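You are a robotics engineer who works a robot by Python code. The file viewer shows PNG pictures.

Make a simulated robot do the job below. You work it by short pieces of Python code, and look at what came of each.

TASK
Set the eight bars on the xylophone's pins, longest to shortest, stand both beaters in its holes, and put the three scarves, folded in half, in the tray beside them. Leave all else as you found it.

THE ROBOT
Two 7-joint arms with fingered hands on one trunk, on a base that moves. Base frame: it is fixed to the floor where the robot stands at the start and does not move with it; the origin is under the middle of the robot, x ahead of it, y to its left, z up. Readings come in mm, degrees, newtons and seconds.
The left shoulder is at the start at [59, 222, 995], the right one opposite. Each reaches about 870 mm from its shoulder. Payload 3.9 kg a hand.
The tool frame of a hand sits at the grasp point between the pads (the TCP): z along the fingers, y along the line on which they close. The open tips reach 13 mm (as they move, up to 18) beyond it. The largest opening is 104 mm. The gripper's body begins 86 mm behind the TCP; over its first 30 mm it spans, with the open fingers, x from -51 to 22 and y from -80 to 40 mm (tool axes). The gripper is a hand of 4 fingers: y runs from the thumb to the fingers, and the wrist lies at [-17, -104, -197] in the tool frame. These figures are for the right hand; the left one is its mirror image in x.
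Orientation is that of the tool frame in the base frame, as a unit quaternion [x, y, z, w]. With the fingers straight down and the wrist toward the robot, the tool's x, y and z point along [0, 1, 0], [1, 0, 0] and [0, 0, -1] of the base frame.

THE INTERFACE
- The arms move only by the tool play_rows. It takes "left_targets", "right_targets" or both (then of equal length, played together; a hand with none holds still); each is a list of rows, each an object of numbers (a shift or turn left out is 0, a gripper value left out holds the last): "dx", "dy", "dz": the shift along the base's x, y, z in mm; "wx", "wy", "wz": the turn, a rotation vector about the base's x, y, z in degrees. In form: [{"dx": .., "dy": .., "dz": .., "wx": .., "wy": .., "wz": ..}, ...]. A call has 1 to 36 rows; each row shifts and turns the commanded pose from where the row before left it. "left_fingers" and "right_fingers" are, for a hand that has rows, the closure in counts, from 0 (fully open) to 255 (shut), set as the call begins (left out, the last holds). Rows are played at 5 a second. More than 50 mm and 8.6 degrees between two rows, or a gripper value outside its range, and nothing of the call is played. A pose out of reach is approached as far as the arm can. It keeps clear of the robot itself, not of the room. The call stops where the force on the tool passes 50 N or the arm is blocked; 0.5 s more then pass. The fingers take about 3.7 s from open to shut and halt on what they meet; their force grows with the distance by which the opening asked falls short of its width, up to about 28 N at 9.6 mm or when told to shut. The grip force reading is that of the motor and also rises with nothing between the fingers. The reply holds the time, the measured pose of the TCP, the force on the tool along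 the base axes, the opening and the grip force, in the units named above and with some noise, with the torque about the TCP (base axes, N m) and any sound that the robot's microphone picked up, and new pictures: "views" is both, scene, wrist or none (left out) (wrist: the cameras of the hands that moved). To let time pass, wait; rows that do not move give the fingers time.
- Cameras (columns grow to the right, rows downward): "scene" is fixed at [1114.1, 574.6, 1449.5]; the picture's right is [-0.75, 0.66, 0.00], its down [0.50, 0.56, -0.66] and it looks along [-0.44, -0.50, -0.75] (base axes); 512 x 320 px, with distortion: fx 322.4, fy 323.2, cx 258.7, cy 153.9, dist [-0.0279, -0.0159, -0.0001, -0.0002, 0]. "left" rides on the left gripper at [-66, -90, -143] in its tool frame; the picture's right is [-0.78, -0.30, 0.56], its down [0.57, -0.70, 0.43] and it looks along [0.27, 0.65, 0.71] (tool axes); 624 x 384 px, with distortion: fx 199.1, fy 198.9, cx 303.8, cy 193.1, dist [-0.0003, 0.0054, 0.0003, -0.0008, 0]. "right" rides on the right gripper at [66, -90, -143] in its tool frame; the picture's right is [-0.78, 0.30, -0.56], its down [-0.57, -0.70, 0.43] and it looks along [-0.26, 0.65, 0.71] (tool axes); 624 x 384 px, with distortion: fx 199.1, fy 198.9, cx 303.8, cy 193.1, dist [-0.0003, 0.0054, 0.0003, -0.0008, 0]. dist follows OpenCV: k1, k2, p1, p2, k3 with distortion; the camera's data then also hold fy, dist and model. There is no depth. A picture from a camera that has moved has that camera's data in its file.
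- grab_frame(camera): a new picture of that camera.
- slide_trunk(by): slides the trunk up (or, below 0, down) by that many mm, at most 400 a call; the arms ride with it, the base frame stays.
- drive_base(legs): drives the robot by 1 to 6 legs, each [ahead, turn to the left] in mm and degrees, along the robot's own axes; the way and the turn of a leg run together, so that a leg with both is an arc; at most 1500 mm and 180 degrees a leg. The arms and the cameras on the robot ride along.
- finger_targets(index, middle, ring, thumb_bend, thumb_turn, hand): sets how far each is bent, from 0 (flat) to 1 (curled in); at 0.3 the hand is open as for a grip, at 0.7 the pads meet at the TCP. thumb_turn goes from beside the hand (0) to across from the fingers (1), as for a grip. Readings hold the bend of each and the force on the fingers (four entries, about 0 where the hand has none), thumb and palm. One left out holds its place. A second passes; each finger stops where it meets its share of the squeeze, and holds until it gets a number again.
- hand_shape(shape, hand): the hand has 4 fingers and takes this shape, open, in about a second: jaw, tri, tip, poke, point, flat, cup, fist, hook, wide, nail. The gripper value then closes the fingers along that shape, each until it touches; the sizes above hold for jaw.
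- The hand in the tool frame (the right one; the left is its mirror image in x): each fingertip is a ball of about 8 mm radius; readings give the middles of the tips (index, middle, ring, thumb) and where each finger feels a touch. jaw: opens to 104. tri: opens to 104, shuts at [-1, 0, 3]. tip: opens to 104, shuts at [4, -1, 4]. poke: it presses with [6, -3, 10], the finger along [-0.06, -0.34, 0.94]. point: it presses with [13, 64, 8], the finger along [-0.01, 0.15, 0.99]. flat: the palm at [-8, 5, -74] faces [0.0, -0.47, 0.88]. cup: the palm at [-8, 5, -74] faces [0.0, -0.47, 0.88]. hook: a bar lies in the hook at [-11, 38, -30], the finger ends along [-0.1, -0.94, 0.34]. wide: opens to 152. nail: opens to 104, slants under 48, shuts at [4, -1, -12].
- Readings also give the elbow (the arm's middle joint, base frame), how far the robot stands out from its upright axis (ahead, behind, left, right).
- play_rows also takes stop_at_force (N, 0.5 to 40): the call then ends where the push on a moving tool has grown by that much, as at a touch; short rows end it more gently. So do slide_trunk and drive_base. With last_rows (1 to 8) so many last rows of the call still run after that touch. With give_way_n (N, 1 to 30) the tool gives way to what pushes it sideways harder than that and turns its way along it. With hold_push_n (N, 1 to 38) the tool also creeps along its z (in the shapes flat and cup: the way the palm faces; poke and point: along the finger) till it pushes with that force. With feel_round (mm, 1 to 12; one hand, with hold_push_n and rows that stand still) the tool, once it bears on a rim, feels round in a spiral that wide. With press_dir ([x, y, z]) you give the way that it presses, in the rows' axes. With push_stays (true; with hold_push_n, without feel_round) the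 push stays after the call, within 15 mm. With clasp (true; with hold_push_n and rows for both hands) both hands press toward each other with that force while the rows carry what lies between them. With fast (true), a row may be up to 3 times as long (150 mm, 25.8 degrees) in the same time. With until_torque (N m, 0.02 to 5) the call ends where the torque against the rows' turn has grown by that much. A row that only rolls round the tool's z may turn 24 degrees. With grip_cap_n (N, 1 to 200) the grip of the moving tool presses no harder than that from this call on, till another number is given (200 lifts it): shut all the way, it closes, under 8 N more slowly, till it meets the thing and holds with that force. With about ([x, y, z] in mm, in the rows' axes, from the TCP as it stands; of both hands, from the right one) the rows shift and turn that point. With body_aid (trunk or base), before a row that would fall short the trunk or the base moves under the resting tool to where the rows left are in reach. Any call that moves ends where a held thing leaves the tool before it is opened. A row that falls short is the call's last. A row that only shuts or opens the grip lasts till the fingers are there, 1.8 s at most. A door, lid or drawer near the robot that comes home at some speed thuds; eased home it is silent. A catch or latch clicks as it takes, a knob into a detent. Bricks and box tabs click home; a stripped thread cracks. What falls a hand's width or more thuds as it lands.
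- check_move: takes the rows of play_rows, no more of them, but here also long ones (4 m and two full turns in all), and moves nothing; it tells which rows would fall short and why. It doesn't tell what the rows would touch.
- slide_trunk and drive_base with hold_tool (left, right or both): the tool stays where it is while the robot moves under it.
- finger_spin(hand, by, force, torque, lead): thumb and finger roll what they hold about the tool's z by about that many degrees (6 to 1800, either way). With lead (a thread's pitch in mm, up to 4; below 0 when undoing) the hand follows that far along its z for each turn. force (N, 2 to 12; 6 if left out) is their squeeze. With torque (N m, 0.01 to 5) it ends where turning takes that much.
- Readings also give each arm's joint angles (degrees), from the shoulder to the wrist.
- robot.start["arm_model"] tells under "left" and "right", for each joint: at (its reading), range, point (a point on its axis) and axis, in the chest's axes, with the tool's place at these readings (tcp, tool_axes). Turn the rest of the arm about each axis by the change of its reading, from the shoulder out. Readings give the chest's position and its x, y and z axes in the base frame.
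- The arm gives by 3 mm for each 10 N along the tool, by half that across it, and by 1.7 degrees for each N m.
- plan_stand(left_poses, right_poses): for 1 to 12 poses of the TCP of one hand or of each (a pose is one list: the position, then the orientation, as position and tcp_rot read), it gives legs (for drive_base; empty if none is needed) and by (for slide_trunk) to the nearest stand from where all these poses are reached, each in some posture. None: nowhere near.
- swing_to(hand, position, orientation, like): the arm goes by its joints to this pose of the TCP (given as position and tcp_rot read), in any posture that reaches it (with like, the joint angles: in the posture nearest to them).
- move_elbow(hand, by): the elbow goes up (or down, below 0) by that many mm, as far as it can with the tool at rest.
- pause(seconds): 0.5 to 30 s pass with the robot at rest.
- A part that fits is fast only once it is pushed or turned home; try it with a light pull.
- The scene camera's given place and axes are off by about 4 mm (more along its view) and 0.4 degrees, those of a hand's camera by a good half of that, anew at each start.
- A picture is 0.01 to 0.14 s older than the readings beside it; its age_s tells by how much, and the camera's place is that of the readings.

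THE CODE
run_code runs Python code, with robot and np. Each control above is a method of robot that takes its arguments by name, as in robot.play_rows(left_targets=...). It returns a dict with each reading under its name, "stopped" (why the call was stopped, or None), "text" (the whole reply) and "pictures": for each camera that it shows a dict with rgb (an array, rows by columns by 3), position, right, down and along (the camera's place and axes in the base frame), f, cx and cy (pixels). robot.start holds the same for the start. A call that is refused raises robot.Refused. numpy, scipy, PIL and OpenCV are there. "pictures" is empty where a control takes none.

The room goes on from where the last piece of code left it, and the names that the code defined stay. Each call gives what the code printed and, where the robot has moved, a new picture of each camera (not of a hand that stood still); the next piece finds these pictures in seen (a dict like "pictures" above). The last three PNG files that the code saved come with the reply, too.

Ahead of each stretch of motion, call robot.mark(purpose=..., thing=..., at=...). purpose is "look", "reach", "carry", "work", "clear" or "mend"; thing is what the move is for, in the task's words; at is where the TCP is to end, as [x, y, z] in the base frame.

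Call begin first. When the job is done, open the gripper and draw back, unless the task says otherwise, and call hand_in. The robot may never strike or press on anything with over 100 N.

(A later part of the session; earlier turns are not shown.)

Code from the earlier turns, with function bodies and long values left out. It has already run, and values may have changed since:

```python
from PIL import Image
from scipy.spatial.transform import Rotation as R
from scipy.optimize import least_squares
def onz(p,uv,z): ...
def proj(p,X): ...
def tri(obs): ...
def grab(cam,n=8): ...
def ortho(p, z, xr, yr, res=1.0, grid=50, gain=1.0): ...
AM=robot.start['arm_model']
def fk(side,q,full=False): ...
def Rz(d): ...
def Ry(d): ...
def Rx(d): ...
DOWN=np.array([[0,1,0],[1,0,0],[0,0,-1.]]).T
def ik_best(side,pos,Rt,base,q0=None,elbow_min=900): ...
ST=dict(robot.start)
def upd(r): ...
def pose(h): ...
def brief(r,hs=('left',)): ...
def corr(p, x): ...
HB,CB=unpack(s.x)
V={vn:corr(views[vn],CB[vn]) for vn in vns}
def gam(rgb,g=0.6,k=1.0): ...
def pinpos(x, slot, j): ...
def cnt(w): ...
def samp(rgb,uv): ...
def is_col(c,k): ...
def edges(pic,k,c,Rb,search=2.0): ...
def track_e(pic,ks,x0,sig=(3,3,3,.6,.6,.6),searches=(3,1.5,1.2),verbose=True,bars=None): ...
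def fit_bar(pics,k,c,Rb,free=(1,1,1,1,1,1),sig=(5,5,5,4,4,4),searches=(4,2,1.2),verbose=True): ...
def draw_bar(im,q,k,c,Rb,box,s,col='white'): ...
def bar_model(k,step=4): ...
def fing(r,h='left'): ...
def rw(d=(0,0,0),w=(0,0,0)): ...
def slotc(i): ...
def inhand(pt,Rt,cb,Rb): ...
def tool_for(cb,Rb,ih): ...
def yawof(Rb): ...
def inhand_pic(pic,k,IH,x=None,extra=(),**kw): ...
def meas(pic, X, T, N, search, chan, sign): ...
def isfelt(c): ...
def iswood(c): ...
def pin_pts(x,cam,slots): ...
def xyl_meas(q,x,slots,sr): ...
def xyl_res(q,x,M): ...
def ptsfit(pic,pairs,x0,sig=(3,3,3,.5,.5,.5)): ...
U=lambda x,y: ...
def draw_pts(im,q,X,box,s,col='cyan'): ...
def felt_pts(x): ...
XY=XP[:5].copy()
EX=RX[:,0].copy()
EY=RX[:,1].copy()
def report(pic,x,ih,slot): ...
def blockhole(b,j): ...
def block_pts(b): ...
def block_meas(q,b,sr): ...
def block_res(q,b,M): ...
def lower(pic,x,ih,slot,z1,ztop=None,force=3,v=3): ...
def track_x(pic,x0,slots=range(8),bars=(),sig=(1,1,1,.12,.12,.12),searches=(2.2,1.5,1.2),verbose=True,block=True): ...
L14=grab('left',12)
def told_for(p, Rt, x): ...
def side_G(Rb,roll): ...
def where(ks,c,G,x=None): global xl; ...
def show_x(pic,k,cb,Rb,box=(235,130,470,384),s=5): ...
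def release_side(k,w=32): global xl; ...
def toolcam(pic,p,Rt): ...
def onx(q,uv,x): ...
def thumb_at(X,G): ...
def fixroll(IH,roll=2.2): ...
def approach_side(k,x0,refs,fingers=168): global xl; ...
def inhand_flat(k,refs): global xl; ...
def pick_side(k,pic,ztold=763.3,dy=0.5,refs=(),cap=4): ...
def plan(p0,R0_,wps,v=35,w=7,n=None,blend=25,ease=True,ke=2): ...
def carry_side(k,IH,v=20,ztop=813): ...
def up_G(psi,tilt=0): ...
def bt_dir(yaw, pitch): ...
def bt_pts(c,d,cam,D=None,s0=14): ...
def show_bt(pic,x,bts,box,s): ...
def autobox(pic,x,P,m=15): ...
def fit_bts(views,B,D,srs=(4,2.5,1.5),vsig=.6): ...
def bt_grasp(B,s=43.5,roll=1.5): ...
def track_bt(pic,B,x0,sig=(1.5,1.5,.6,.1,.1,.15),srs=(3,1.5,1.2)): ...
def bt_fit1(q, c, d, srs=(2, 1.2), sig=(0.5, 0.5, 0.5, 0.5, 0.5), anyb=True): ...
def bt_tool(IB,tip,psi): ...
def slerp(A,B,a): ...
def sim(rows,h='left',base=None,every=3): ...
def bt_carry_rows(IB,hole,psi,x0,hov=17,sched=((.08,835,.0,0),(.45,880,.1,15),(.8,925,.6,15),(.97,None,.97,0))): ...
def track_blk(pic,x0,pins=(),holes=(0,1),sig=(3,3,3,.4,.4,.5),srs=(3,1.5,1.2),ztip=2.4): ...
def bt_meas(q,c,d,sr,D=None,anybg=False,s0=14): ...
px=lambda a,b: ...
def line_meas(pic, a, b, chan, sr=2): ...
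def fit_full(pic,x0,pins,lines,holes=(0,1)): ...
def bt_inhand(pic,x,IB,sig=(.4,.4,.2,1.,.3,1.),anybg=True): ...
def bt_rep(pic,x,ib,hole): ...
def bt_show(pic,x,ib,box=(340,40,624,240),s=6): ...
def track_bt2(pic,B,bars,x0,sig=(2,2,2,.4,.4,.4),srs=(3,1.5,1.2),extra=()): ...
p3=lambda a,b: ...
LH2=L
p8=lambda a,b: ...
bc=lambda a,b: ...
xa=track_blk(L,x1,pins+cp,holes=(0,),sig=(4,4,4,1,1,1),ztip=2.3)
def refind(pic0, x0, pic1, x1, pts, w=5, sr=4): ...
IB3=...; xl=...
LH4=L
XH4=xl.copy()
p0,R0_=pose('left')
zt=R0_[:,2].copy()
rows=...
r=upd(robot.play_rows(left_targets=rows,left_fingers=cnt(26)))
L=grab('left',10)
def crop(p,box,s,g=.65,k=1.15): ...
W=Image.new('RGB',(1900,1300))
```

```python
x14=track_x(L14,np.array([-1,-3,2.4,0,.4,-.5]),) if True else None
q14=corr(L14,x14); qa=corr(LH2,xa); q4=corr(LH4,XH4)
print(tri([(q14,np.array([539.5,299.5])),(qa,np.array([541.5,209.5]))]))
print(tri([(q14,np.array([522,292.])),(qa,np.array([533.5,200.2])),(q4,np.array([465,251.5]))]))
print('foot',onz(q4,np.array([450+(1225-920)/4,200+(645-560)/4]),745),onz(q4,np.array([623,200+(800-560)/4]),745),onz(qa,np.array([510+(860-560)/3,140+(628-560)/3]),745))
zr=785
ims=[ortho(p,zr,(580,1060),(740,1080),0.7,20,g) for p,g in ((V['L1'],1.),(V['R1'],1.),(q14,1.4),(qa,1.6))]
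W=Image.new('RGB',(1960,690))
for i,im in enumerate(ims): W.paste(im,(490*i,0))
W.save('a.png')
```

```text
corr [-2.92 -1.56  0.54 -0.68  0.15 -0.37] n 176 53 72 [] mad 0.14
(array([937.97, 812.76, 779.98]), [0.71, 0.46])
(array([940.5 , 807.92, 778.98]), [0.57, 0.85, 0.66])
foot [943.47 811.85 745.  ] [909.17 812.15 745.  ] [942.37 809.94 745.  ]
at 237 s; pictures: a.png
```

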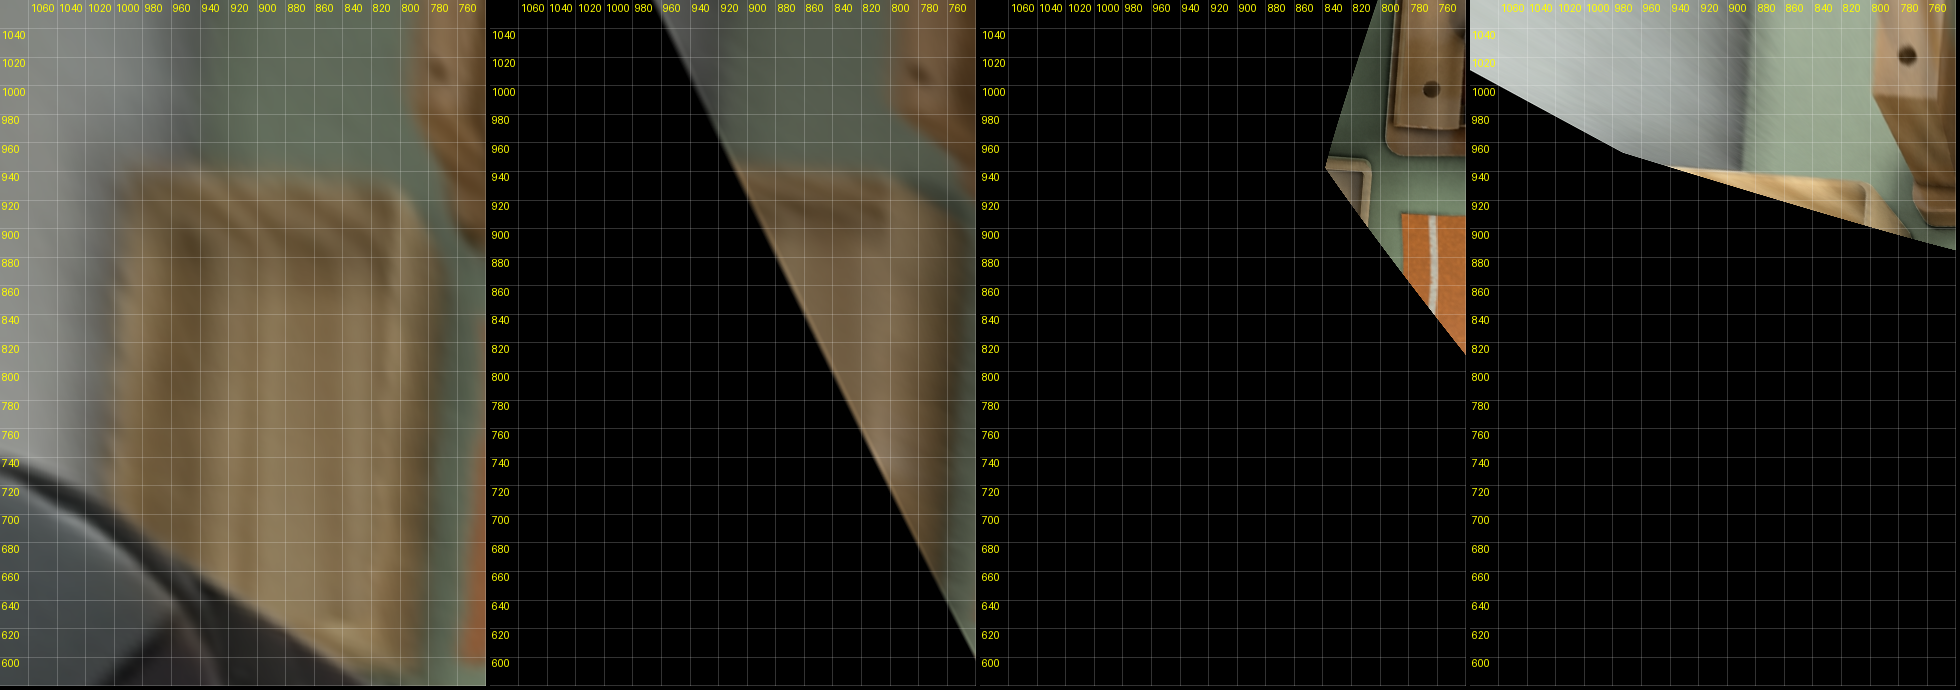

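```python
W=Image.new('RGB',(1900,1300))
W.paste(crop(V['L1'],(150,140,400,384),5,.9,1.),(0,0))
W.paste(ortho(V['L1'],775,(0,520),(560,1100),0.85,50,1.),(1260,0)); W.save('a.png')
# which stored pictures see the shelf top?
for k in [k for k in globals() if k[:1] in 'LR' and k[1:].isdigit()]+['LH1','LH2','LH4','LH5']:
    p=globals()[k]
    if not isinstance(p,dict): continue
    X=np.array([325,750,820.]); 
    if (X-p['position'])@p['along']>50:
        uv=proj(p,X)
        if 0<uv[0]<624 and 0<uv[1]<384: print(k,uv.round(),np.round(p['position']))
```

```text
L1 [270. 231.] [ 202.  378. 1181.]
at 237 s; pictures: a.png
```

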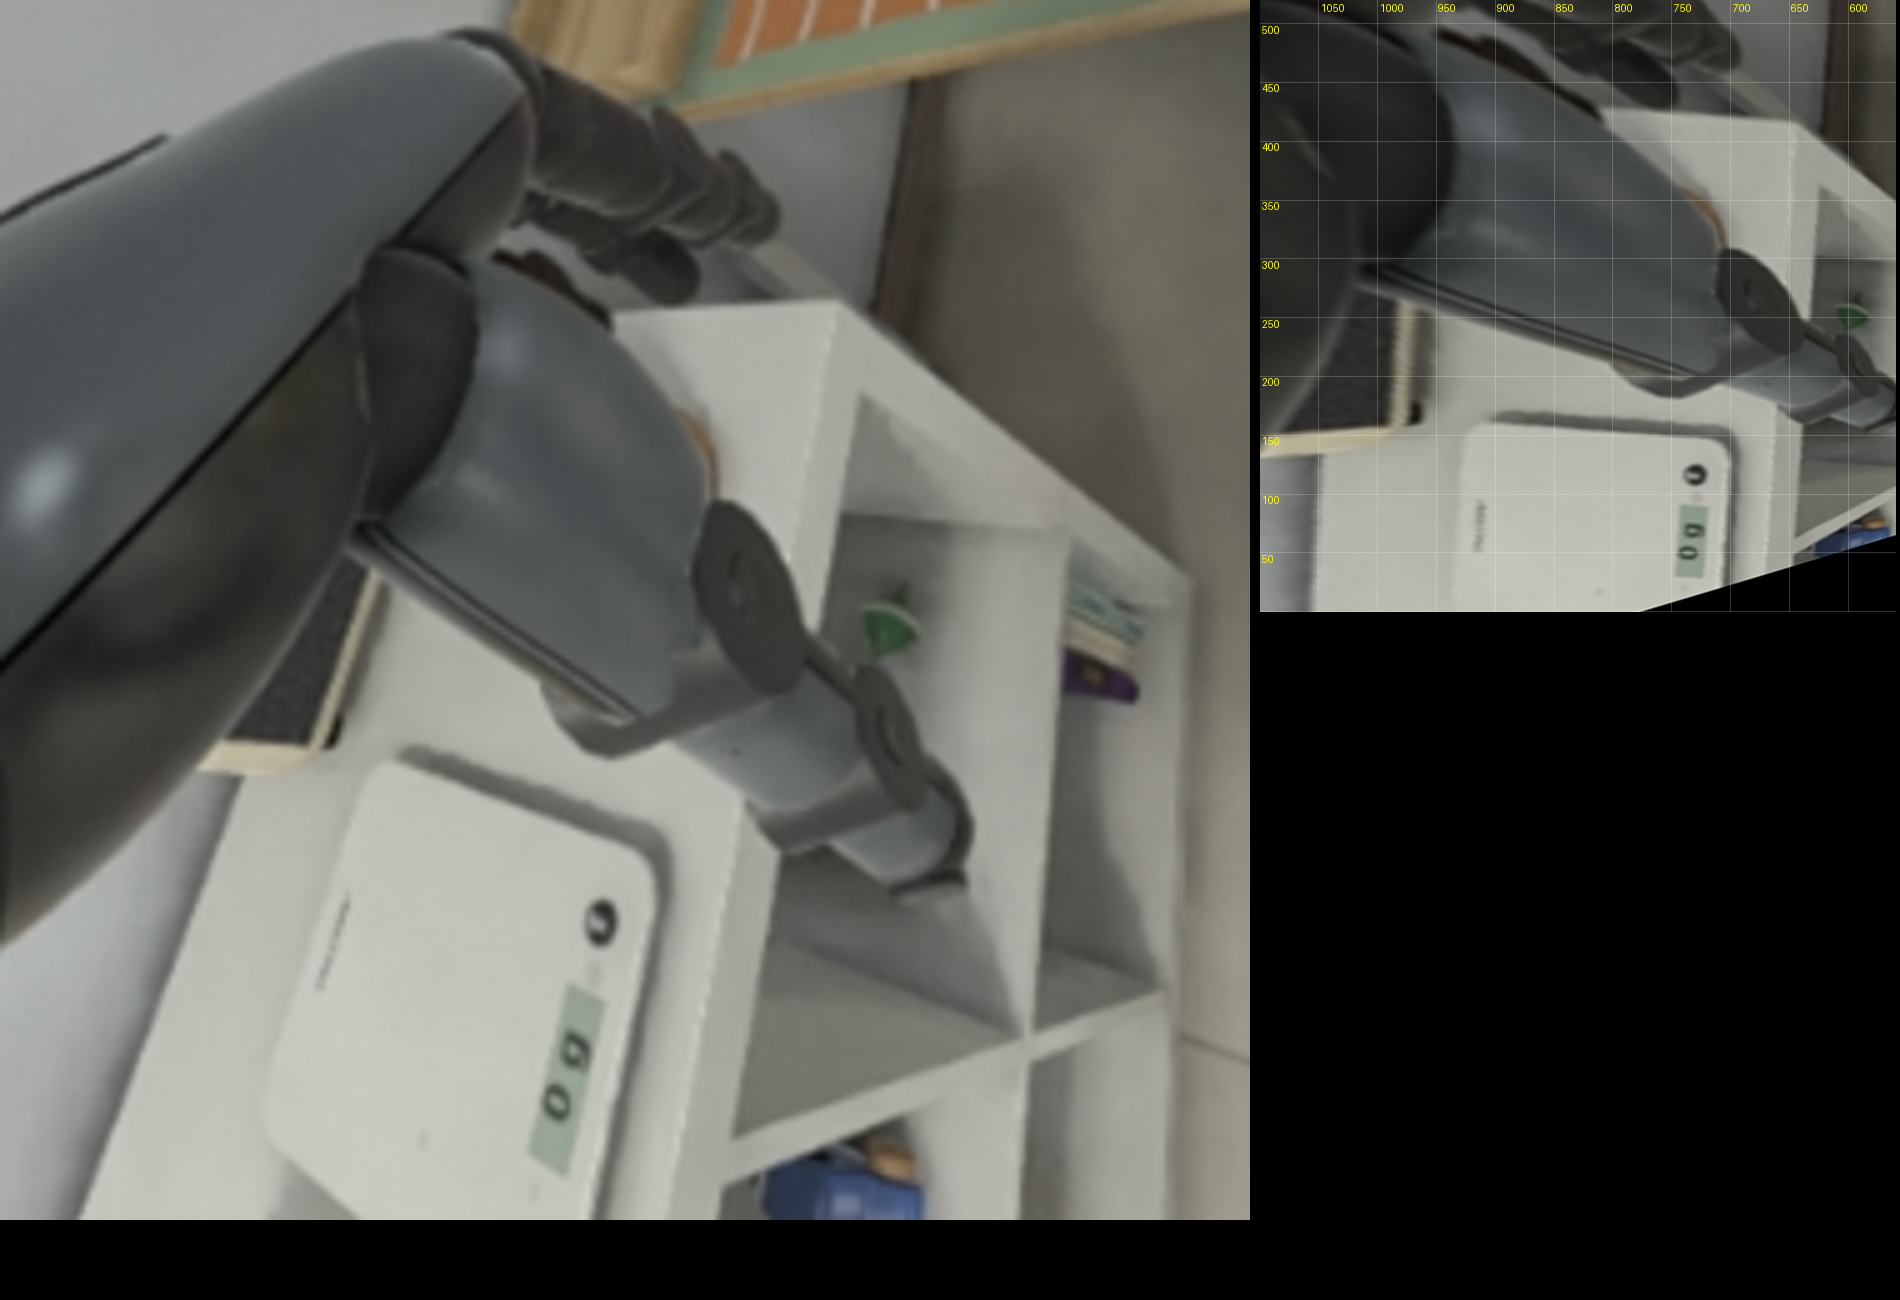

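```python
def Gd(yaw,tilt=0,lean=0):
    # fingers down, closing line (thumb->fingers) at this yaw; tilt>0 points the fingers ahead; lean>0 moves the wrist toward tool +x
    return Rz(yaw)@DOWN@Rx(-tilt)@Ry(-lean)
print(DOWN, Gd(0,15)@[0,0,1], Gd(0,0,10)@[0,0,1])
PB=(180,130,12,1130); TB=(495,370,45,1130)
TR0=np.array([938,813,779.5]); tray=lambda a,b,z: np.r_[(TR0+EX*a+EY*b)[:2],z]
tests=[('purple',PB,(750,470,758),(726,281,758),Gd(-7),Gd(-7)),('yellow',PB,(724,180,758),(711,-10,758),Gd(-4),Gd(-4)),
 ('orange',TB,(660,670,758),(850,656,758),Gd(86),Gd(86)),('far',TB,tray(-255,140,870),tray(-65,140,870),Gd(86,15),Gd(86,15,8)),('near',TB,tray(-255,45,775),tray(-65,45,775),Gd(86,10),Gd(86,10,8))]
for k,b,pl,pr,Gl,Gr in tests:
    for h,p,Gm in (('left',pl,Gl),('right',pr,Gr)):
        q,e,el,m=ik_best(h,p,Gm,b,[40,50,-20,100,80,-80,40],elbow_min=960)
        print(k,h,q.round(),round(e,1),el.round(),round(m))
```

```text
[[ 0.  1.  0.]
 [ 1.  0.  0.]
 [ 0.  0. -1.]] [ 0.26  0.   -0.97] [ 0.   -0.17 -0.98]
purple left [ 27.  48. -38.  98.  39. -55.  24.] 0.0 [306. 578. 960.] 46
purple right [ 63.  26. -86.  94.  29. -85. 109.] 0.0 [ 577.  -64. 1022.] 30
yellow left [ 47.  27. -72. 100.  18. -70.  69.] 0.0 [414. 485. 960.] 44
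yellow right [  5.  57. -38. 125.  10. -74.  73.] 0.0 [ 386. -290.  959.] 19
orange left [   0.   28.  -66.  130.  -26. -115.  100.] 0.1 [318. 666. 862.] 0
orange right [ 24.  52. -59. 126.  25. -57.  36.] 0.0 [934. 209. 959.] 18
far left [ 44.  72. -66. 124.  19. -92. 109.] 0.1 [ 323.  861. 1079.] 20
far right [ 79.  24. -87.  75.  36. -36.  56.] 0.0 [ 928.  467. 1093.] 47
near left [ 21.  53. -58. 123.  -1. -99. 106.] 0.0 [319. 804. 959.] 16
near right [ 47.  25. -66.  89.  19. -49.  38.] 0.0 [915. 382. 960.] 48
at 237 s; pictures: none, as the robot has not moved
```

```python
PB=(230,150,10,1220); TB=(445,315,70,1220)
tests=[('purple',PB,(750,470,758),(726,281,758),Gd(-7),Gd(-7)),('yellow',PB,(724,180,758),(711,-10,758),Gd(-4),Gd(-4)),
 ('orange',TB,(660,670,758),(850,656,758),Gd(86),Gd(86)),('far',TB,tray(-255,140,870),tray(-65,140,870),Gd(86,15),Gd(86,15,8)),('near',TB,tray(-255,45,775),tray(-65,45,775),Gd(86,10),Gd(86,10,8))]
for k,b,pl,pr,Gl,Gr in tests:
    for h,p,Gm in (('left',pl,Gl),('right',pr,Gr)):
        q,e,el,m=ik_best(h,p,Gm,b,[40,50,-20,100,80,-80,40],elbow_min=900)
        print(k,h,q.round(),round(e,1),el.round(),round(m))
for z in (775,820,860,900,940,980,1020): print(z,((proj(V['L1'],np.array([322,755,z]))+.5-[150,140])*5).round())
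# which null-space cost do the robot's own postures obey?
obs=[[68,34,-71,107,79,-52,-9],[48,86,-48,120,120,-59,-54],[52,68,-62,124,93,-49,-29],[69,112,-123,115,-56,-60,70],[37,64,-47,103,-78,60,122],[-39,30,32,124,-142,10,96]]
rg=np.array(AM['left']['range']); mid=rg.mean(1); half=(rg[:,1]-rg[:,0])/2
for q in obs:
    q=np.array(q,float); T,A,pts,axs=fk('left',q,True); J=np.r_[np.cross(axs,T-pts).T/300,axs.T]; n=np.linalg.svd(J)[2][-1]
    de=(fk('left',q+n,True)[2][3]-pts[3]); n=n*np.sign(de[2]); uq=(q-mid)/half
    print(n.round(2),[round(float((n/half)@(uq**pw)*100),3) for pw in (1,3,5)],round(float(n@(q-mid)),1))
```

```text
purple left [ 13.  45. -38.  98.  27. -47.  27.] 0.0 [ 313.  580. 1013.] 46
purple right [ 29.  11. -66.  85.  -7. -84.  90.] 0.0 [496. -46. 973.] 31
yellow left [ 29.  21. -70.  95.  -0. -67.  68.] 0.0 [404. 474. 981.] 44
yellow right [ -4.  53. -44. 118.  -4. -62.  77.] 0.0 [ 379. -272. 1028.] 26
orange left [ 14.   5. -69.  92. -23. -90.  89.] 0.0 [293. 530. 940.] 25
orange right [  5.  71. -51. 116.  12. -34.  57.] 0.0 [ 940.  247. 1106.] 28
far left [ 59.  18. -76.  68.  10. -72.  95.] 0.0 [ 339.  715. 1086.] 41
far right [ 44.  41. -55.  74.  22. -36.  42.] 0.0 [ 887.  461. 1077.] 64
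near left [ 45.  13. -75.  71.  -1. -75.  99.] 0.0 [ 329.  669. 1023.] 36
near right [ 21.  34. -37.  82.  12. -40.  28.] 0.0 [851. 381. 997.] 57
775 [648. 478.]
820 [593. 454.]
860 [538. 430.]
900 [476. 404.]
940 [405. 373.]
980 [325. 339.]
1020 [233. 299.]
[ 0.53  0.21 -0.53  0.03  0.35  0.51  0.12] [0.07, 0.02, 0.007] 40.8
[ 0.59  0.19 -0.69  0.    0.26  0.23 -0.15] [0.241, 0.06, 0.029] 60.4
[ 0.58  0.21 -0.63  0.02  0.26  0.39 -0.02] [0.165, 0.044, 0.015] 47.2
[-0.7  -0.01  0.71  0.03  0.05 -0.01  0.01] [-0.472, -0.277, -0.195] -99.7
[ 0.43  0.32 -0.62  0.04  0.4  -0.39 -0.09] [-0.211, -0.077, -0.027] -41.6
[-0.07  0.16  0.04  0.09 -0.6   0.04  0.77] [0.648, 0.384, 0.244] 167.6
at 237 s; pictures: none, as the robot has not moved
```

```python
robot.mark(purpose='clear',thing='second beater',at=[977.,732.,1067.])
r=upd(robot.slide_trunk(by=165)); brief(r,('left','right')); print(r['chest position'],r['robot x, y, heading'])
L=grab('left',10); Rr=grab('right',8); LT=L
W=Image.new('RGB',(1248,384)); W.paste(crop(L,(0,0,624,384),1),(0,0)); W.paste(crop(Rr,(0,0,624,384),1),(624,0)); W.resize((1872,576)).save('a.png')
BASE=(521.7,276.5,-5.0,r['chest position'][2])
def fk_w(h,q,b):
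    T,A,pts,_=fk(h,q,True); Rb=Rz(b[2]); o=np.array([b[0],b[1],b[3]]); return Rb@T+o,Rb@A,pts@Rb.T+o
q0=np.array(ST['left_joint angles']); tgt=np.array([521.7,276.5,0])+Rz(-5)@[540,190,1120]
q1,e,el,m=ik_best('left',tgt,Gd(-20),BASE,[30,70,-30,120,70,-70,30],elbow_min=1200); print(tgt,q1.round(),e,el.round())
for a in np.linspace(0,1,9):
    T,A,pts=fk_w('left',q0+a*(q1-q0),BASE); print(T.round(),pts[3].round(),pts[5].round())
p0,R0_=pose('left')
for mid in ([1050,640,1090],[1080,620,1060],[1040,680,1130]):
    rows=plan(p0,R0_,[(np.array(mid,float),slerp(R0_,Gd(-20),.5)),(tgt,Gd(-20))],v=40,w=8)
    print(len(rows),robot.check_move(left_targets=rows)['text'][:260].split('\n')[0])
```

```text
t 239.2 stopped None
 left p [ 978.2  731.9 1066.4] F [0.3 0.1 1.2] T [-0.09  0.16  0.  ] w 24.6 g 0.1 q [ -42.   23.   36.  134. -138.   17.   91.] elb [ 436.  619. 1020.]
 right p [ 865.  -155.1 1174.8] F [-0.2  0.4  0. ] T [-0.05 -0.02 -0.03] w 103.7 g 0.0 q [ -15.   65.   53.  141.   83. -100.   28.] elb [ 516. -220. 1123.]
[521.7, 276.1, 1221.6] [523.1, 278.3, -4.8]
[1076.2   418.71 1120.  ] [ 44.  75. -28. 131.  67. -79.  46.] 0.01593805238446865 [ 781.  733. 1199.]
[ 978.  732. 1067.] [ 436.  619. 1020.] [ 772.  649. 1089.]
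[1029.  634. 1167.] [ 492.  649. 1004.] [ 809.  614. 1130.]
[1044.  582. 1254.] [ 552.  674. 1001.] [ 836.  590. 1172.]
[1064.  558. 1304.] [ 610.  693. 1011.] [ 862.  572. 1210.]
[1101.  533. 1315.] [ 664.  708. 1033.] [ 890.  554. 1244.]
[1138.  492. 1289.] [ 711.  718. 1066.] [ 919.  533. 1272.]
[1153.  446. 1236.] [ 746.  725. 1107.] [ 946.  509. 1293.]
[1132.  418. 1172.] [ 770.  730. 1152.] [ 968.  486. 1308.]
[1076.  419. 1120.] [ 781.  733. 1199.] [ 984.  470. 1316.]
14 left hand would fall short: row 14 (row 14: joint 6, 7 at its end (1 is at the shoulder); short by 13.0 mm and 3.0 degrees; another posture of the arm reaches the last pose; with body_aid the robot looks for a place from which the rows are in reach)
14 left hand would fall short: row 14 (row 14: joint 6, 7 at its end (1 is at the shoulder); short by 12.0 mm and 3.0 degrees; another posture of the arm reaches the last pose; with body_aid the robot looks for a place from which the rows are in reach)
15 left hand would fall short: row 14, 15 (row 14: joint 6, 7 at its end (1 is at the shoulder); short by 9.0 mm and 2.0 degrees; another posture of the arm reaches the last pose; with body_aid the robot looks for a place from which the rows are in reach)
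at 239 s; pictures: scene, right, left, a.png
```

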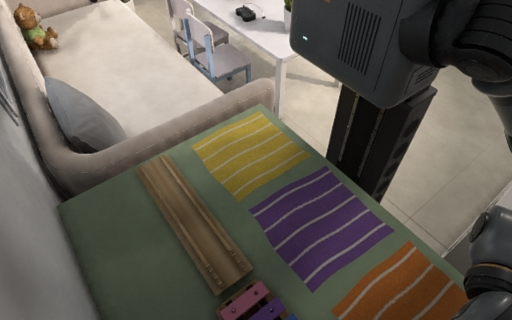

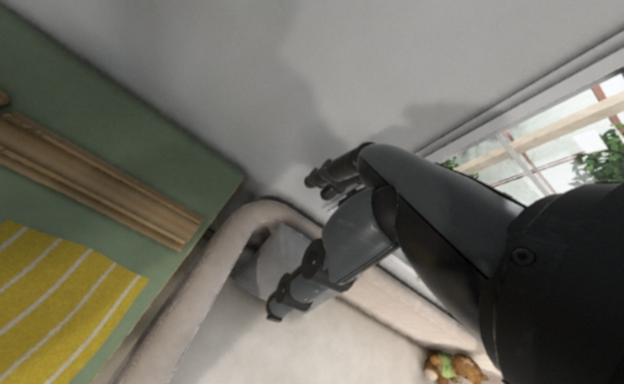

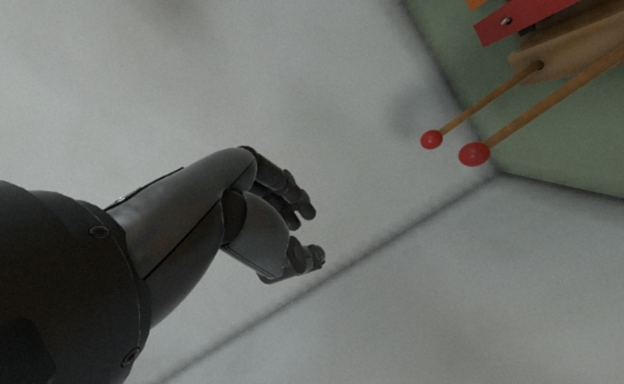

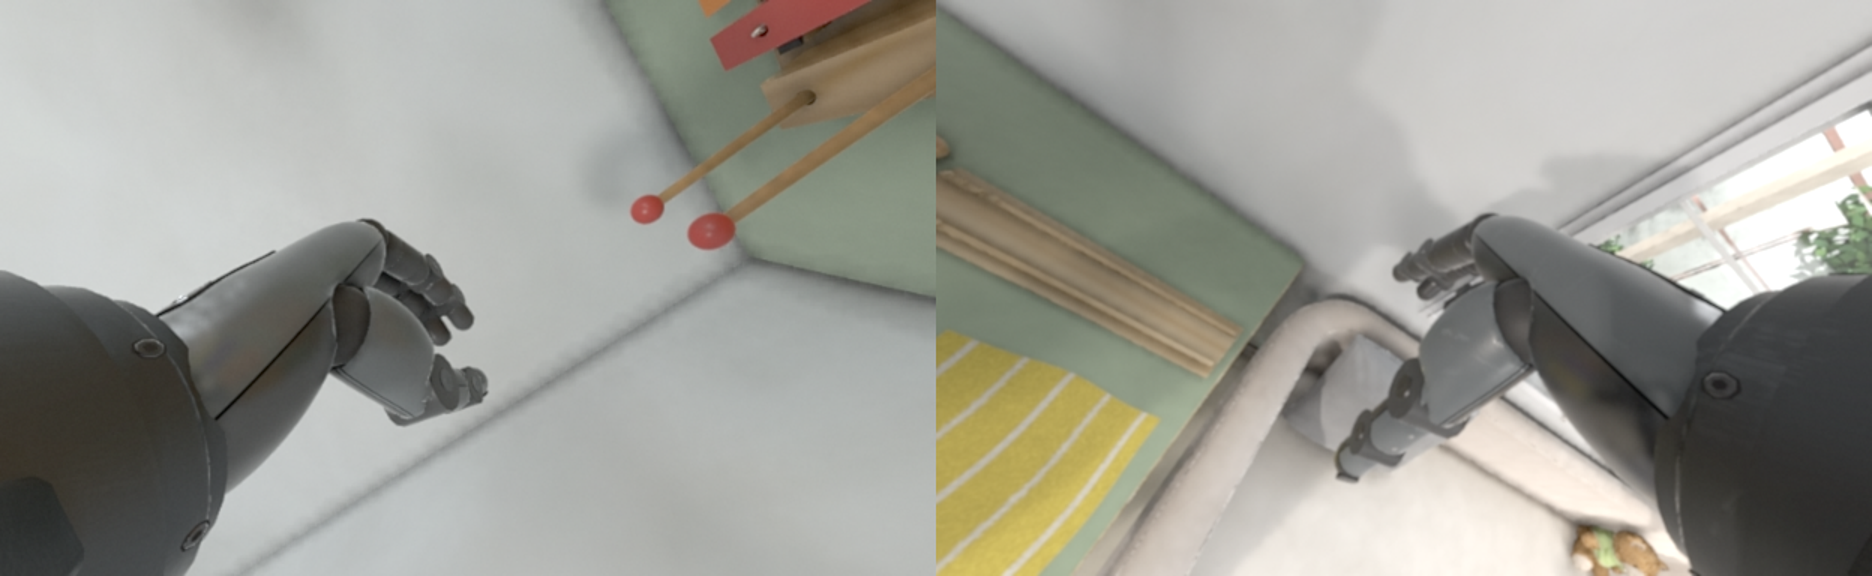

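```python
p0,R0_=pose('left')
for rel,tilt,yaw in (([540,190,1120],0,-20),([560,200,1120],25,-20),([580,200,1140],35,-15),([560,220,1080],20,-10),([600,200,1160],45,-15)):
    tgt=np.array([521.7,276.5,0])+Rz(-5)@rel
    q1,e,el,m=ik_best('left',tgt,Gd(yaw,tilt),BASE,[30,70,-30,120,70,-70,30],elbow_min=1170)
    Ts=np.array([fk_w('left',q0+a*(q1-q0),BASE)[0] for a in np.linspace(0,1,21)]); d=(tgt-p0)/np.linalg.norm(tgt-p0)
    dev=np.linalg.norm((Ts-p0)-np.outer((Ts-p0)@d,d),axis=1).max()
    print(tgt.round(),tilt,q1.round(),el.round(),'dev',round(dev),'max x,z',Ts[:,0].max().round(),Ts[:,2].max().round())
from scipy.optimize import fsolve
def drive_end(b,legs):
    x,y,h=b[:3]; out=[]
    for d,t in legs:
        for i in range(10):
            a=np.radians(h+t/20); x+=d/10*np.cos(a); y+=d/10*np.sin(a); h+=t/10; out.append((x,y,h))
    return np.array(out)
s=least_squares(lambda v: drive_end(BASE,[(v[0],v[1]),(v[2],15-v[1])])[-1,:2]-[230,150],[-160,45,-160]); print(s.x,s.fun)
for al in (35,40,45):
    s=least_squares(lambda v: drive_end(BASE,[(v[0],al),(v[1],15-al)])[-1,:2]-[230,160],[-160,-160]); print(al,s.x,s.fun)
```

```text
[1076.  419. 1120.] 0 [ 42.  72. -25. 130.  65. -82.  45.] [ 784.  729. 1184.] dev 218 max x,z 1155.0 1313.0
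[1097.  427. 1120.] 25 [ 18.  78. -18. 138.  36. -53.  55.] [ 713.  761. 1170.] dev 178 max x,z 1114.0 1286.0
[1117.  425. 1140.] 35 [ 22.  84. -28. 137.  15. -48.  75.] [ 715.  765. 1198.] dev 145 max x,z 1117.0 1272.0
[1099.  447. 1080.] 20 [ 20.  78. -26. 137.  30. -61.  64.] [ 720.  759. 1169.] dev 196 max x,z 1120.0 1273.0
[1137.  423. 1160.] 45 [ 33.  91. -44. 132.  -7. -40.  99.] [ 718.  765. 1236.] dev 122 max x,z 1137.0 1241.0
[-162.84   49.32 -163.13] [-0. -0.]
35 [  75.52 -389.64] [0. 0.]
40 [ -31.25 -285.96] [-0.  0.]
45 [-139.06 -181.26] [0. 0.]
at 239 s; pictures: none, as the robot has not moved
```

```python
tgt=np.array([521.7,276.5,0])+Rz(-5)@[580,200,1140]; Gt=Gd(-15,35)
q1,e,el,m=ik_best('left',tgt,Gt,BASE,[30,70,-30,120,70,-70,30],elbow_min=1190)
robot.mark(purpose='reach',thing='purple scarf',at=[750.,470.,760.])
r=upd(robot.swing_to(hand='left',position=[float(v) for v in tgt],orientation=[float(v) for v in R.from_matrix(Gt).as_quat()],like=[float(v) for v in q1])); brief(r)
LS=grab('left',10); crop(LS,(0,0,624,384),2).save('a.png')
def cam_for(h,p,Rm):
    c=dict(V['L1'] if h=='left' else V['R1']); s=-1 if h=='left' else 1
    c['position']=p+Rm@[66*s,-90,-143]; c['right']=Rm@[-.78,.3*s,-.56*s]; c['down']=Rm@[-.57*s,-.7,.43]; c['along']=Rm@[-.265*s,.65,.71]; return c
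pr,Rr_=pose('right'); rel=Rz(5)@(pr-[521.7,276.5,0])
for b in drive_end(BASE,[(-145,46),(-178,-31)])[[4,7,9,12,15,19]]:
    c=cam_for('right',Rz(b[2])@rel+[b[0],b[1],0],Rz(b[2]+5)@Rr_); print(b.round(),[proj(c,np.array(X)).round() for X in ([322,755,780.],[322,755,950.],[640,1000,780.])])
```

```text
t 242.8 stopped None
 left p [1117.1  425.3 1139.2] F [0.2 0.2 1.1] T [ 0.02  0.13 -0.05] w 24.7 g 0.1 q [ 21.  83. -27. 137.  16. -48.  74.] elb [ 714.  764. 1191.]
[450. 268.  18.] [array([9.74e+13, 6.30e+12]), array([30023.,  4633.]), array([-4604., -1764.])]
[411. 250.  32.] [array([-57001.,  -9624.]), array([4.24e+09, 1.16e+09]), array([-327., -143.])]
[387. 233.  41.] [array([-3682.,  -753.]), array([-367235., -130754.]), array([-58., -34.])]
[344. 201.  32.] [array([-8832., -1991.]), array([-5529576., -1947073.]), array([-190., -111.])]
[297. 177.  22.] [array([-27894.,  -6388.]), array([-4.58e+09, -1.56e+09]), array([-482., -270.])]
[229. 157.  10.] [array([-249084.,  -53711.]), array([26622656.,  8400229.]), array([-2162., -1135.])]
at 243 s; pictures: scene, left, a.png
```

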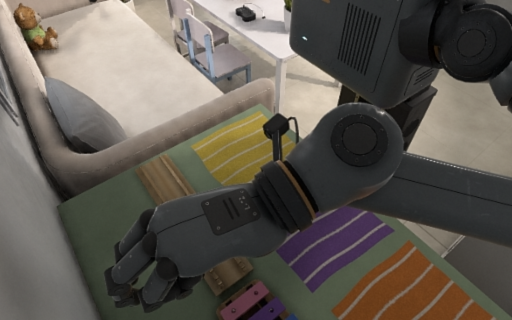

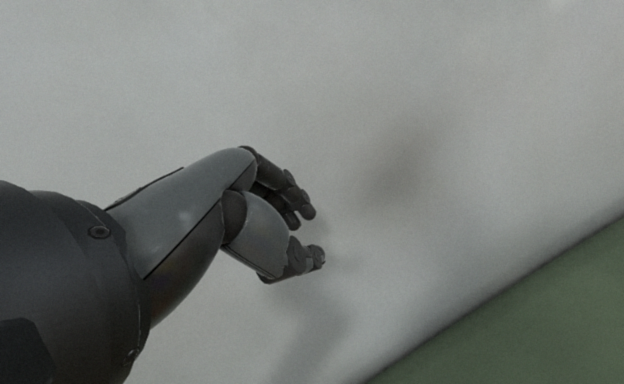

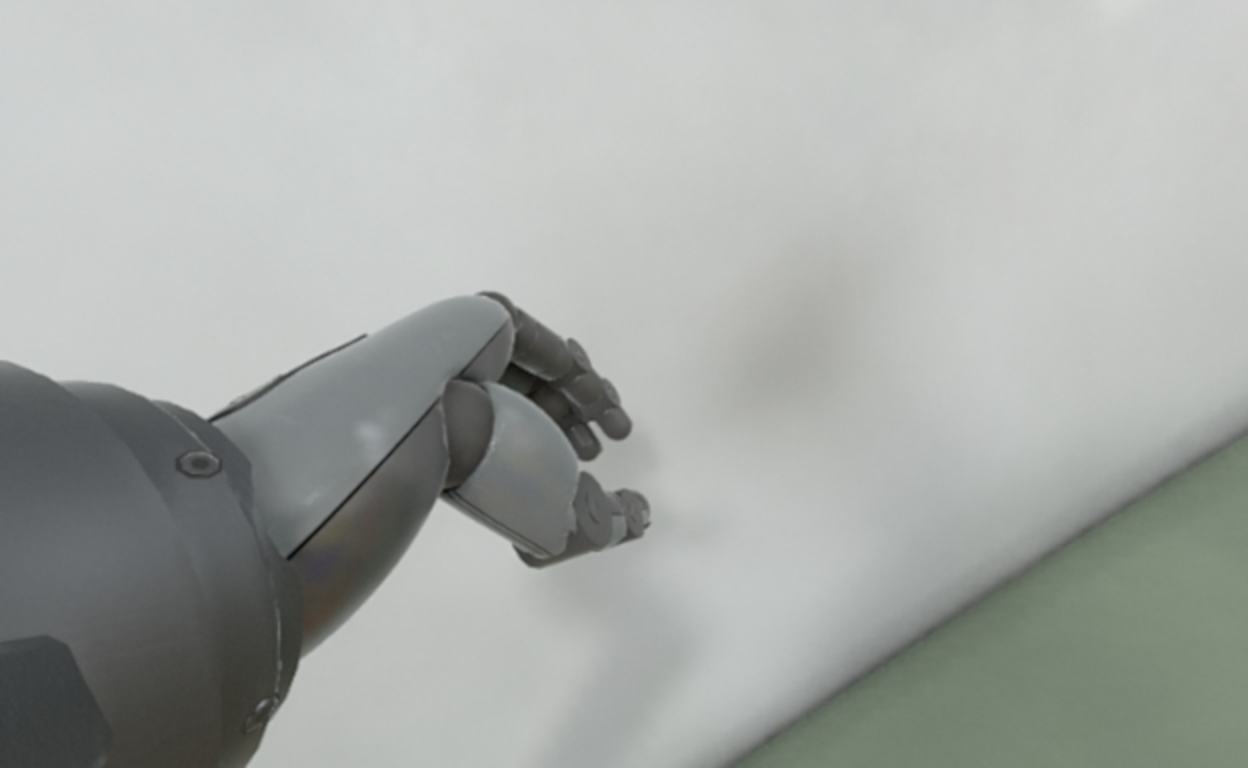

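```python
b=drive_end(BASE,[(-145,46),(-178,-31)])[9]
for rel,yw in (([510,20,1120],20),([510,20,1120],30),([510,20,1120],40),([500,-40,1140],30),([500,-40,1140],40)):
    c=cam_for('right',Rz(b[2])@np.array(rel,float)+[b[0],b[1],0],Gd(b[2]+yw)); print(rel,yw,c['position'].round(),[proj(c,np.array(X)).round() for X in ([322,755,780.],[322,755,950.],[322,755,1050.],[640,1000,780.],[945,990,780.],[640,830,780.])])
```

```text
[510, 20, 1120] 20 [ 658.  536. 1263.] [array([-198.,  156.]), array([-1025.,  -126.]), array([-16817.,  -6223.]), array([178., 116.]), array([279., 150.]), array([167., 168.])]
[510, 20, 1120] 30 [ 668.  519. 1263.] [array([-71., 124.]), array([-294.,  -35.]), array([-1198.,  -621.]), array([209., 122.]), array([297., 164.]), array([190., 167.])]
[510, 20, 1120] 40 [ 680.  504. 1263.] [array([ 14., 108.]), array([-69.,  -5.]), array([-228., -193.]), array([235., 130.]), array([312., 179.]), array([210., 168.])]
[500, -40, 1140] 30 [ 699.  467. 1283.] [array([-63., 101.]), array([-246.,  -52.]), array([-797., -468.]), array([201., 110.]), array([287., 153.]), array([182., 151.])]
[500, -40, 1140] 40 [ 712.  452. 1283.] [array([24., 92.]), array([-42., -14.]), array([-150., -166.]), array([230., 119.]), array([304., 168.]), array([206., 153.])]
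at 243 s; pictures: none, as the robot has not moved
```

```python
for rel,yw,tl in (([520,0,1080],50,20),([520,0,1080],60,10),([520,0,1080],60,25),([540,-20,1060],55,25),([540,-20,1060],70,0),([540,-20,1060],70,15)):
    c=cam_for('right',Rz(b[2])@np.array(rel,float)+[b[0],b[1],0],Gd(b[2]+yw,tl)); 
    q,e,el,m=ik_best('right',Rz(-5)@np.array(rel,float)+[521.7,276.5,0],Gd(-5+yw,tl),BASE,ST['right_joint angles'])
    print(rel,yw,tl,c['position'].round(),[proj(c,np.array(X)).round().tolist() for X in ([322,755,780.],[322,755,950.],[322,755,1050.],[640,1000,780.],[945,990,780.],[640,830,780.],[940,810,780.])],q.round(),el.round())
```

```text
[520, 0, 1080] 50 20 [ 716.  439. 1184.] [[-2.0, 119.0], [-13.0, 15.0], [-29.0, -87.0], [225.0, 173.0], [298.0, 226.0], [195.0, 201.0], [289.0, 266.0]] [ 34.  44. -33. 132.  46. -64.  21.] [ 738. -136. 1062.]
[520, 0, 1080] 60 10 [ 737.  450. 1205.] [[100.0, 103.0], [99.0, 22.0], [96.0, -54.0], [263.0, 162.0], [326.0, 223.0], [232.0, 185.0], [309.0, 261.0]] [ 60.  62. -52. 126.  73. -53.  18.] [ 773. -173. 1195.]
[520, 0, 1080] 60 25 [ 742.  422. 1172.] [[58.0, 137.0], [75.0, 60.0], [88.0, -1.0], [238.0, 195.0], [306.0, 253.0], [206.0, 218.0], [293.0, 295.0]] [ 28.  36. -24. 130.  57. -64.   1.] [ 721. -113. 1027.]
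[540, -20, 1060] 55 25 [ 757.  424. 1152.] [[7.0, 113.0], [14.0, 16.0], [17.0, -67.0], [224.0, 180.0], [296.0, 236.0], [190.0, 202.0], [285.0, 275.0]] [ 30.  49. -31. 128.  56. -51.   9.] [ 713. -158. 1067.]
[540, -20, 1060] 70 0 [ 779.  464. 1203.] [[160.0, 70.0], [164.0, -9.0], [165.0, -89.0], [296.0, 144.0], [351.0, 216.0], [261.0, 160.0], [324.0, 249.0]] [ 63.  56. -51. 114.  87. -64.  -2.] [ 797. -151. 1194.]
[540, -20, 1060] 70 15 [ 791.  433. 1175.] [[133.0, 108.0], [147.0, 40.0], [158.0, -16.0], [272.0, 176.0], [330.0, 243.0], [238.0, 191.0], [309.0, 278.0]] [ 42.  50. -33. 119.  80. -61.  -9.] [ 757. -154. 1108.]
at 243 s; pictures: none, as the robot has not moved
```

```python
tg=np.array([521.7,276.5,0])+Rz(-5)@[530,-25,1070]
rows=plan(*pose('right'),[(tg,Gd(57,22))],v=45,w=8,ke=2)
t=robot.check_move(right_targets=rows)['text']; print(len(rows),t[:200])
assert t.startswith('every')
robot.mark(purpose='look',thing='tray',at=[float(v) for v in tg])
r=upd(robot.play_rows(right_targets=rows)); brief(r,('right',))
robot.mark(purpose='reach',thing='purple scarf',at=[750.,470.,760.])
r=upd(robot.drive_base(legs=[[-145,46]])); brief(r,('left','right')); print(r['chest position'],r['robot x, y, heading'],r['chest axes'][0])
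RT1=grab('right',14); LT1=grab('left',14)
crop(RT1,(0,0,624,384),3,.75,1.1).save('a.png')
```

```text
12 every row is in reach
right fingertips at the last pose, as now bent (base frame): [[1068.0, 259.0, 1090.0], [1088.0, 248.0, 1089.0], [1107.0, 233.0, 1093.0], [1017.0, 159.0, 1047.0]]
t 246.0 stopped None
 right p [1047.2  206.1 1070.9] F [-0.2  0.   0. ] T [ 0.02 -0.02 -0.02] w 103.8 g 0.1 q [-58. 147.  50. 121.  72.   8.  36.] elb [ 720. -135. 1379.]
t 248.6 stopped None
 left p [ 703.   759.8 1139.4] F [ 0.5 -0.2  0.9] T [-0.05  0.11  0.04] w 24.7 g 0.0 q [ 21.  83. -27. 137.  16. -48.  74.] elb [ 179.  716. 1191.]
 right p [ 808.6  555.2 1069.6] F [ 0.  -0.1 -0.3] T [ 0.05  0.01 -0.02] w 103.8 g 0.0 q [-58. 147.  50. 121.  72.   7.  35.] elb [ 817.   82. 1378.]
[386.2, 234.4, 1221.6] [384.3, 237.7, 40.0] [0.7678, 0.6407, -0.0009]
at 249 s; pictures: scene, right, left, a.png
```

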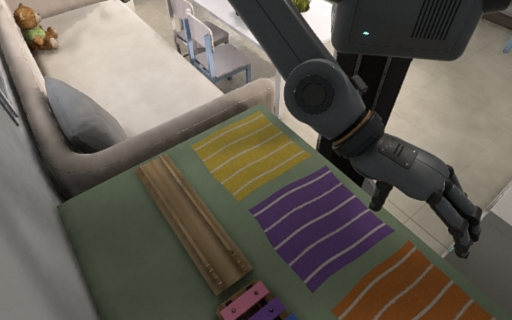

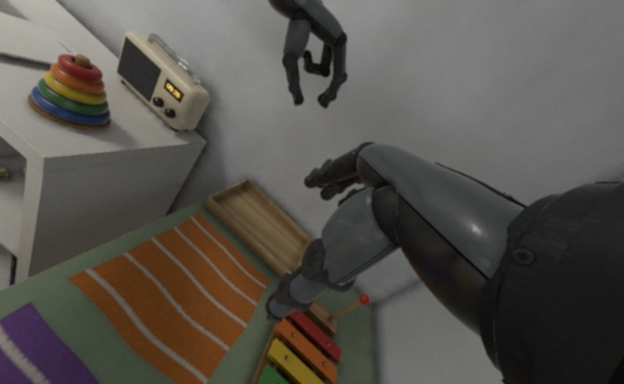

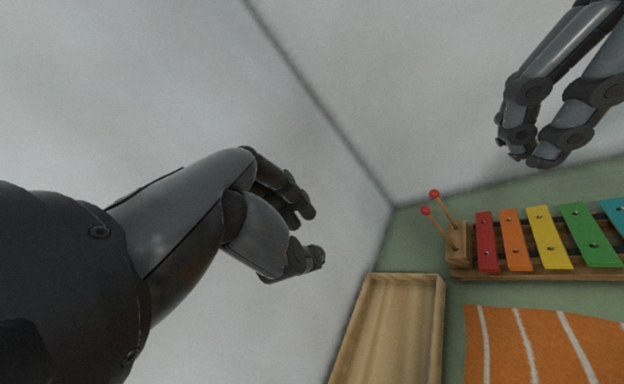

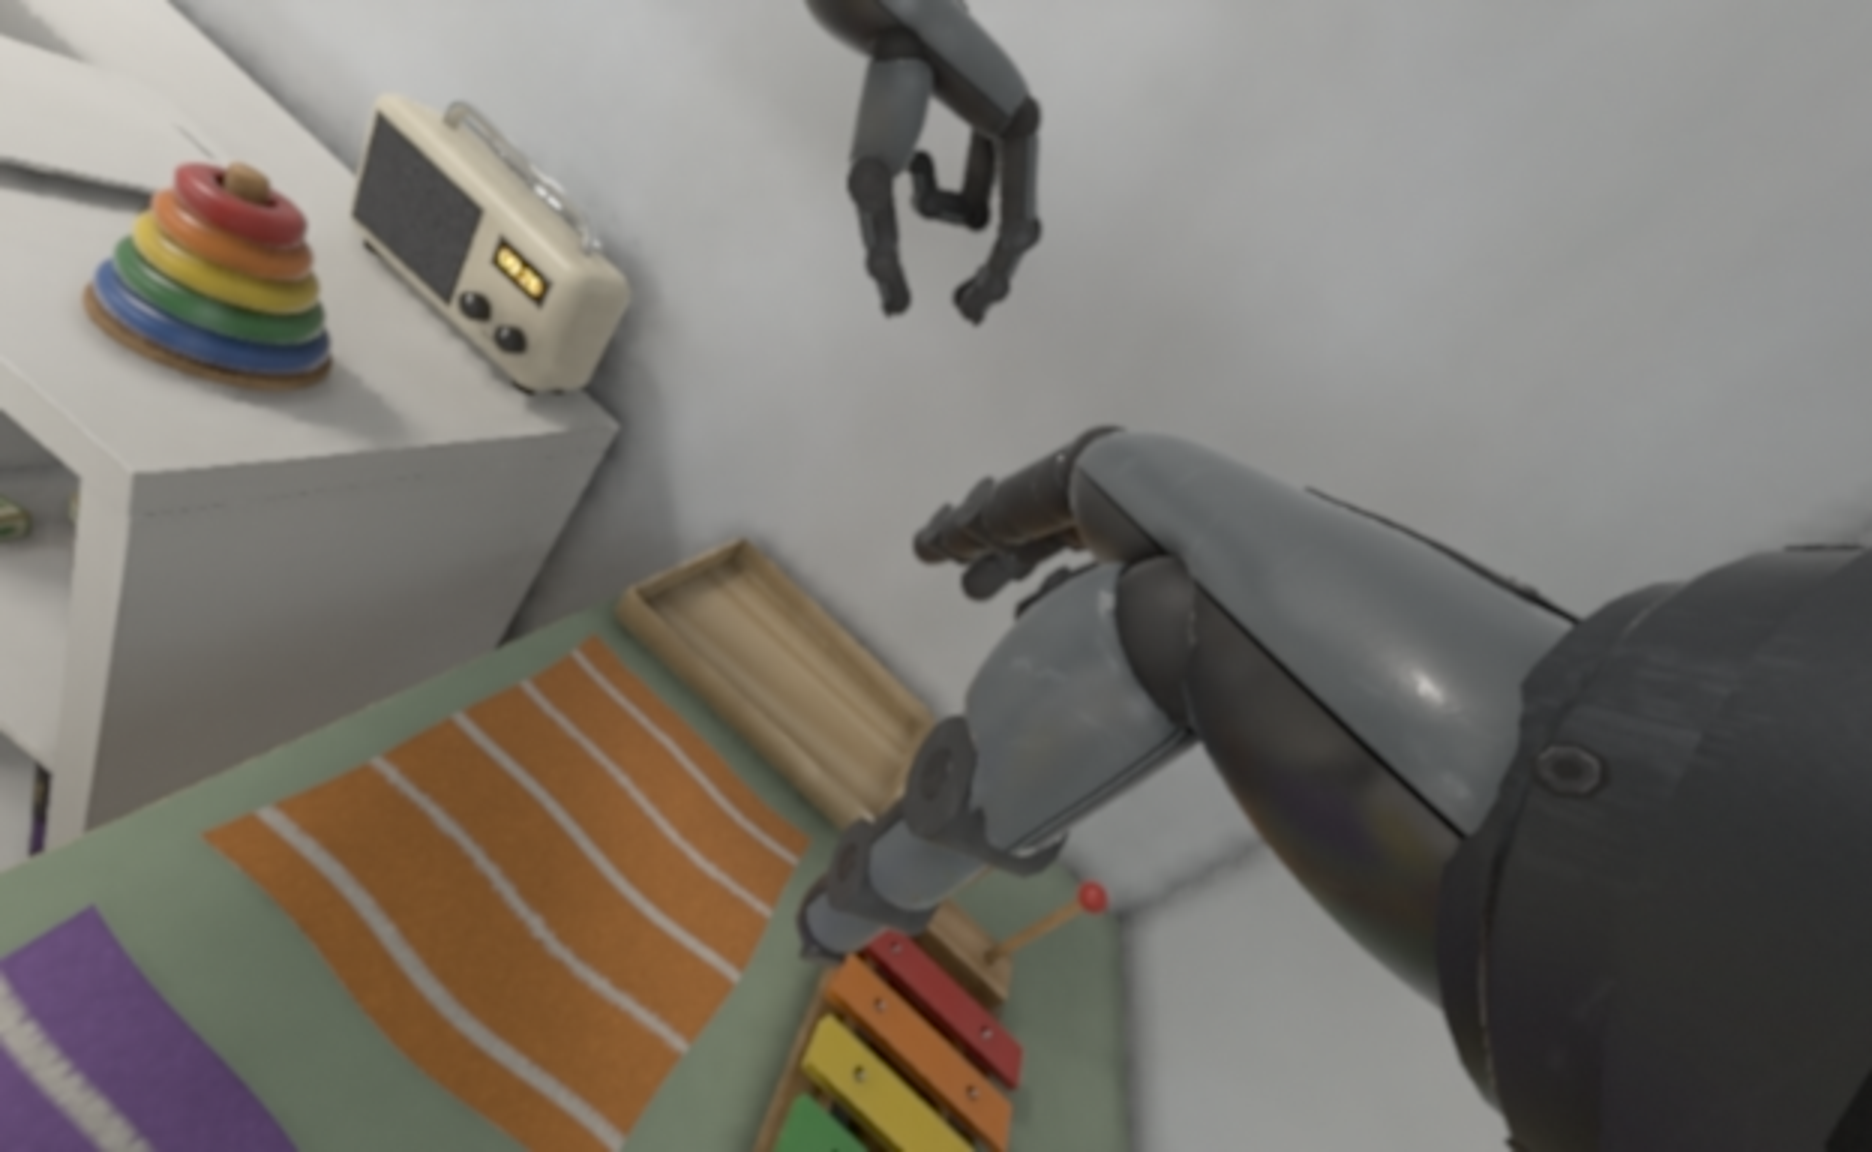

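```python
print('stacker',onz(RT1,p3(208,335),778),[onz(RT1,p3(247,168),z).round() for z in (860,880,900)])
print('radio',onz(RT1,p3(535,392),778),'shelf corner',onz(RT1,p3(131,472),775),onz(RT1,p3(618,426),775))
q=LT1
for i in (7,6,5,4):
    print([proj(q,pinpos(XY,i,j)).round(1) for j in (0,1)])
W=Image.new('RGB',(1900,1100)); W.paste(crop(LT1,(320,180,624,384),5),(0,0)); W.save('a.png')
```

```text
stacker [304.92 758.83 778.  ] [array([217., 833., 860.]), array([253., 805., 880.]), array([289., 777., 900.])]
radio [387.64 973.02 778.  ] shelf corner [418.26 649.93 775.  ] [ 449.47 1035.19  775.  ]
[array([486.5, 253.5]), array([483.2, 222.3])]
[array([515.9, 251.2]), array([508.7, 219.7])]
[array([551. , 248.5]), array([538.9, 216.8])]
[array([594.3, 245.5]), array([575.6, 213.2])]
at 249 s; pictures: a.png
```

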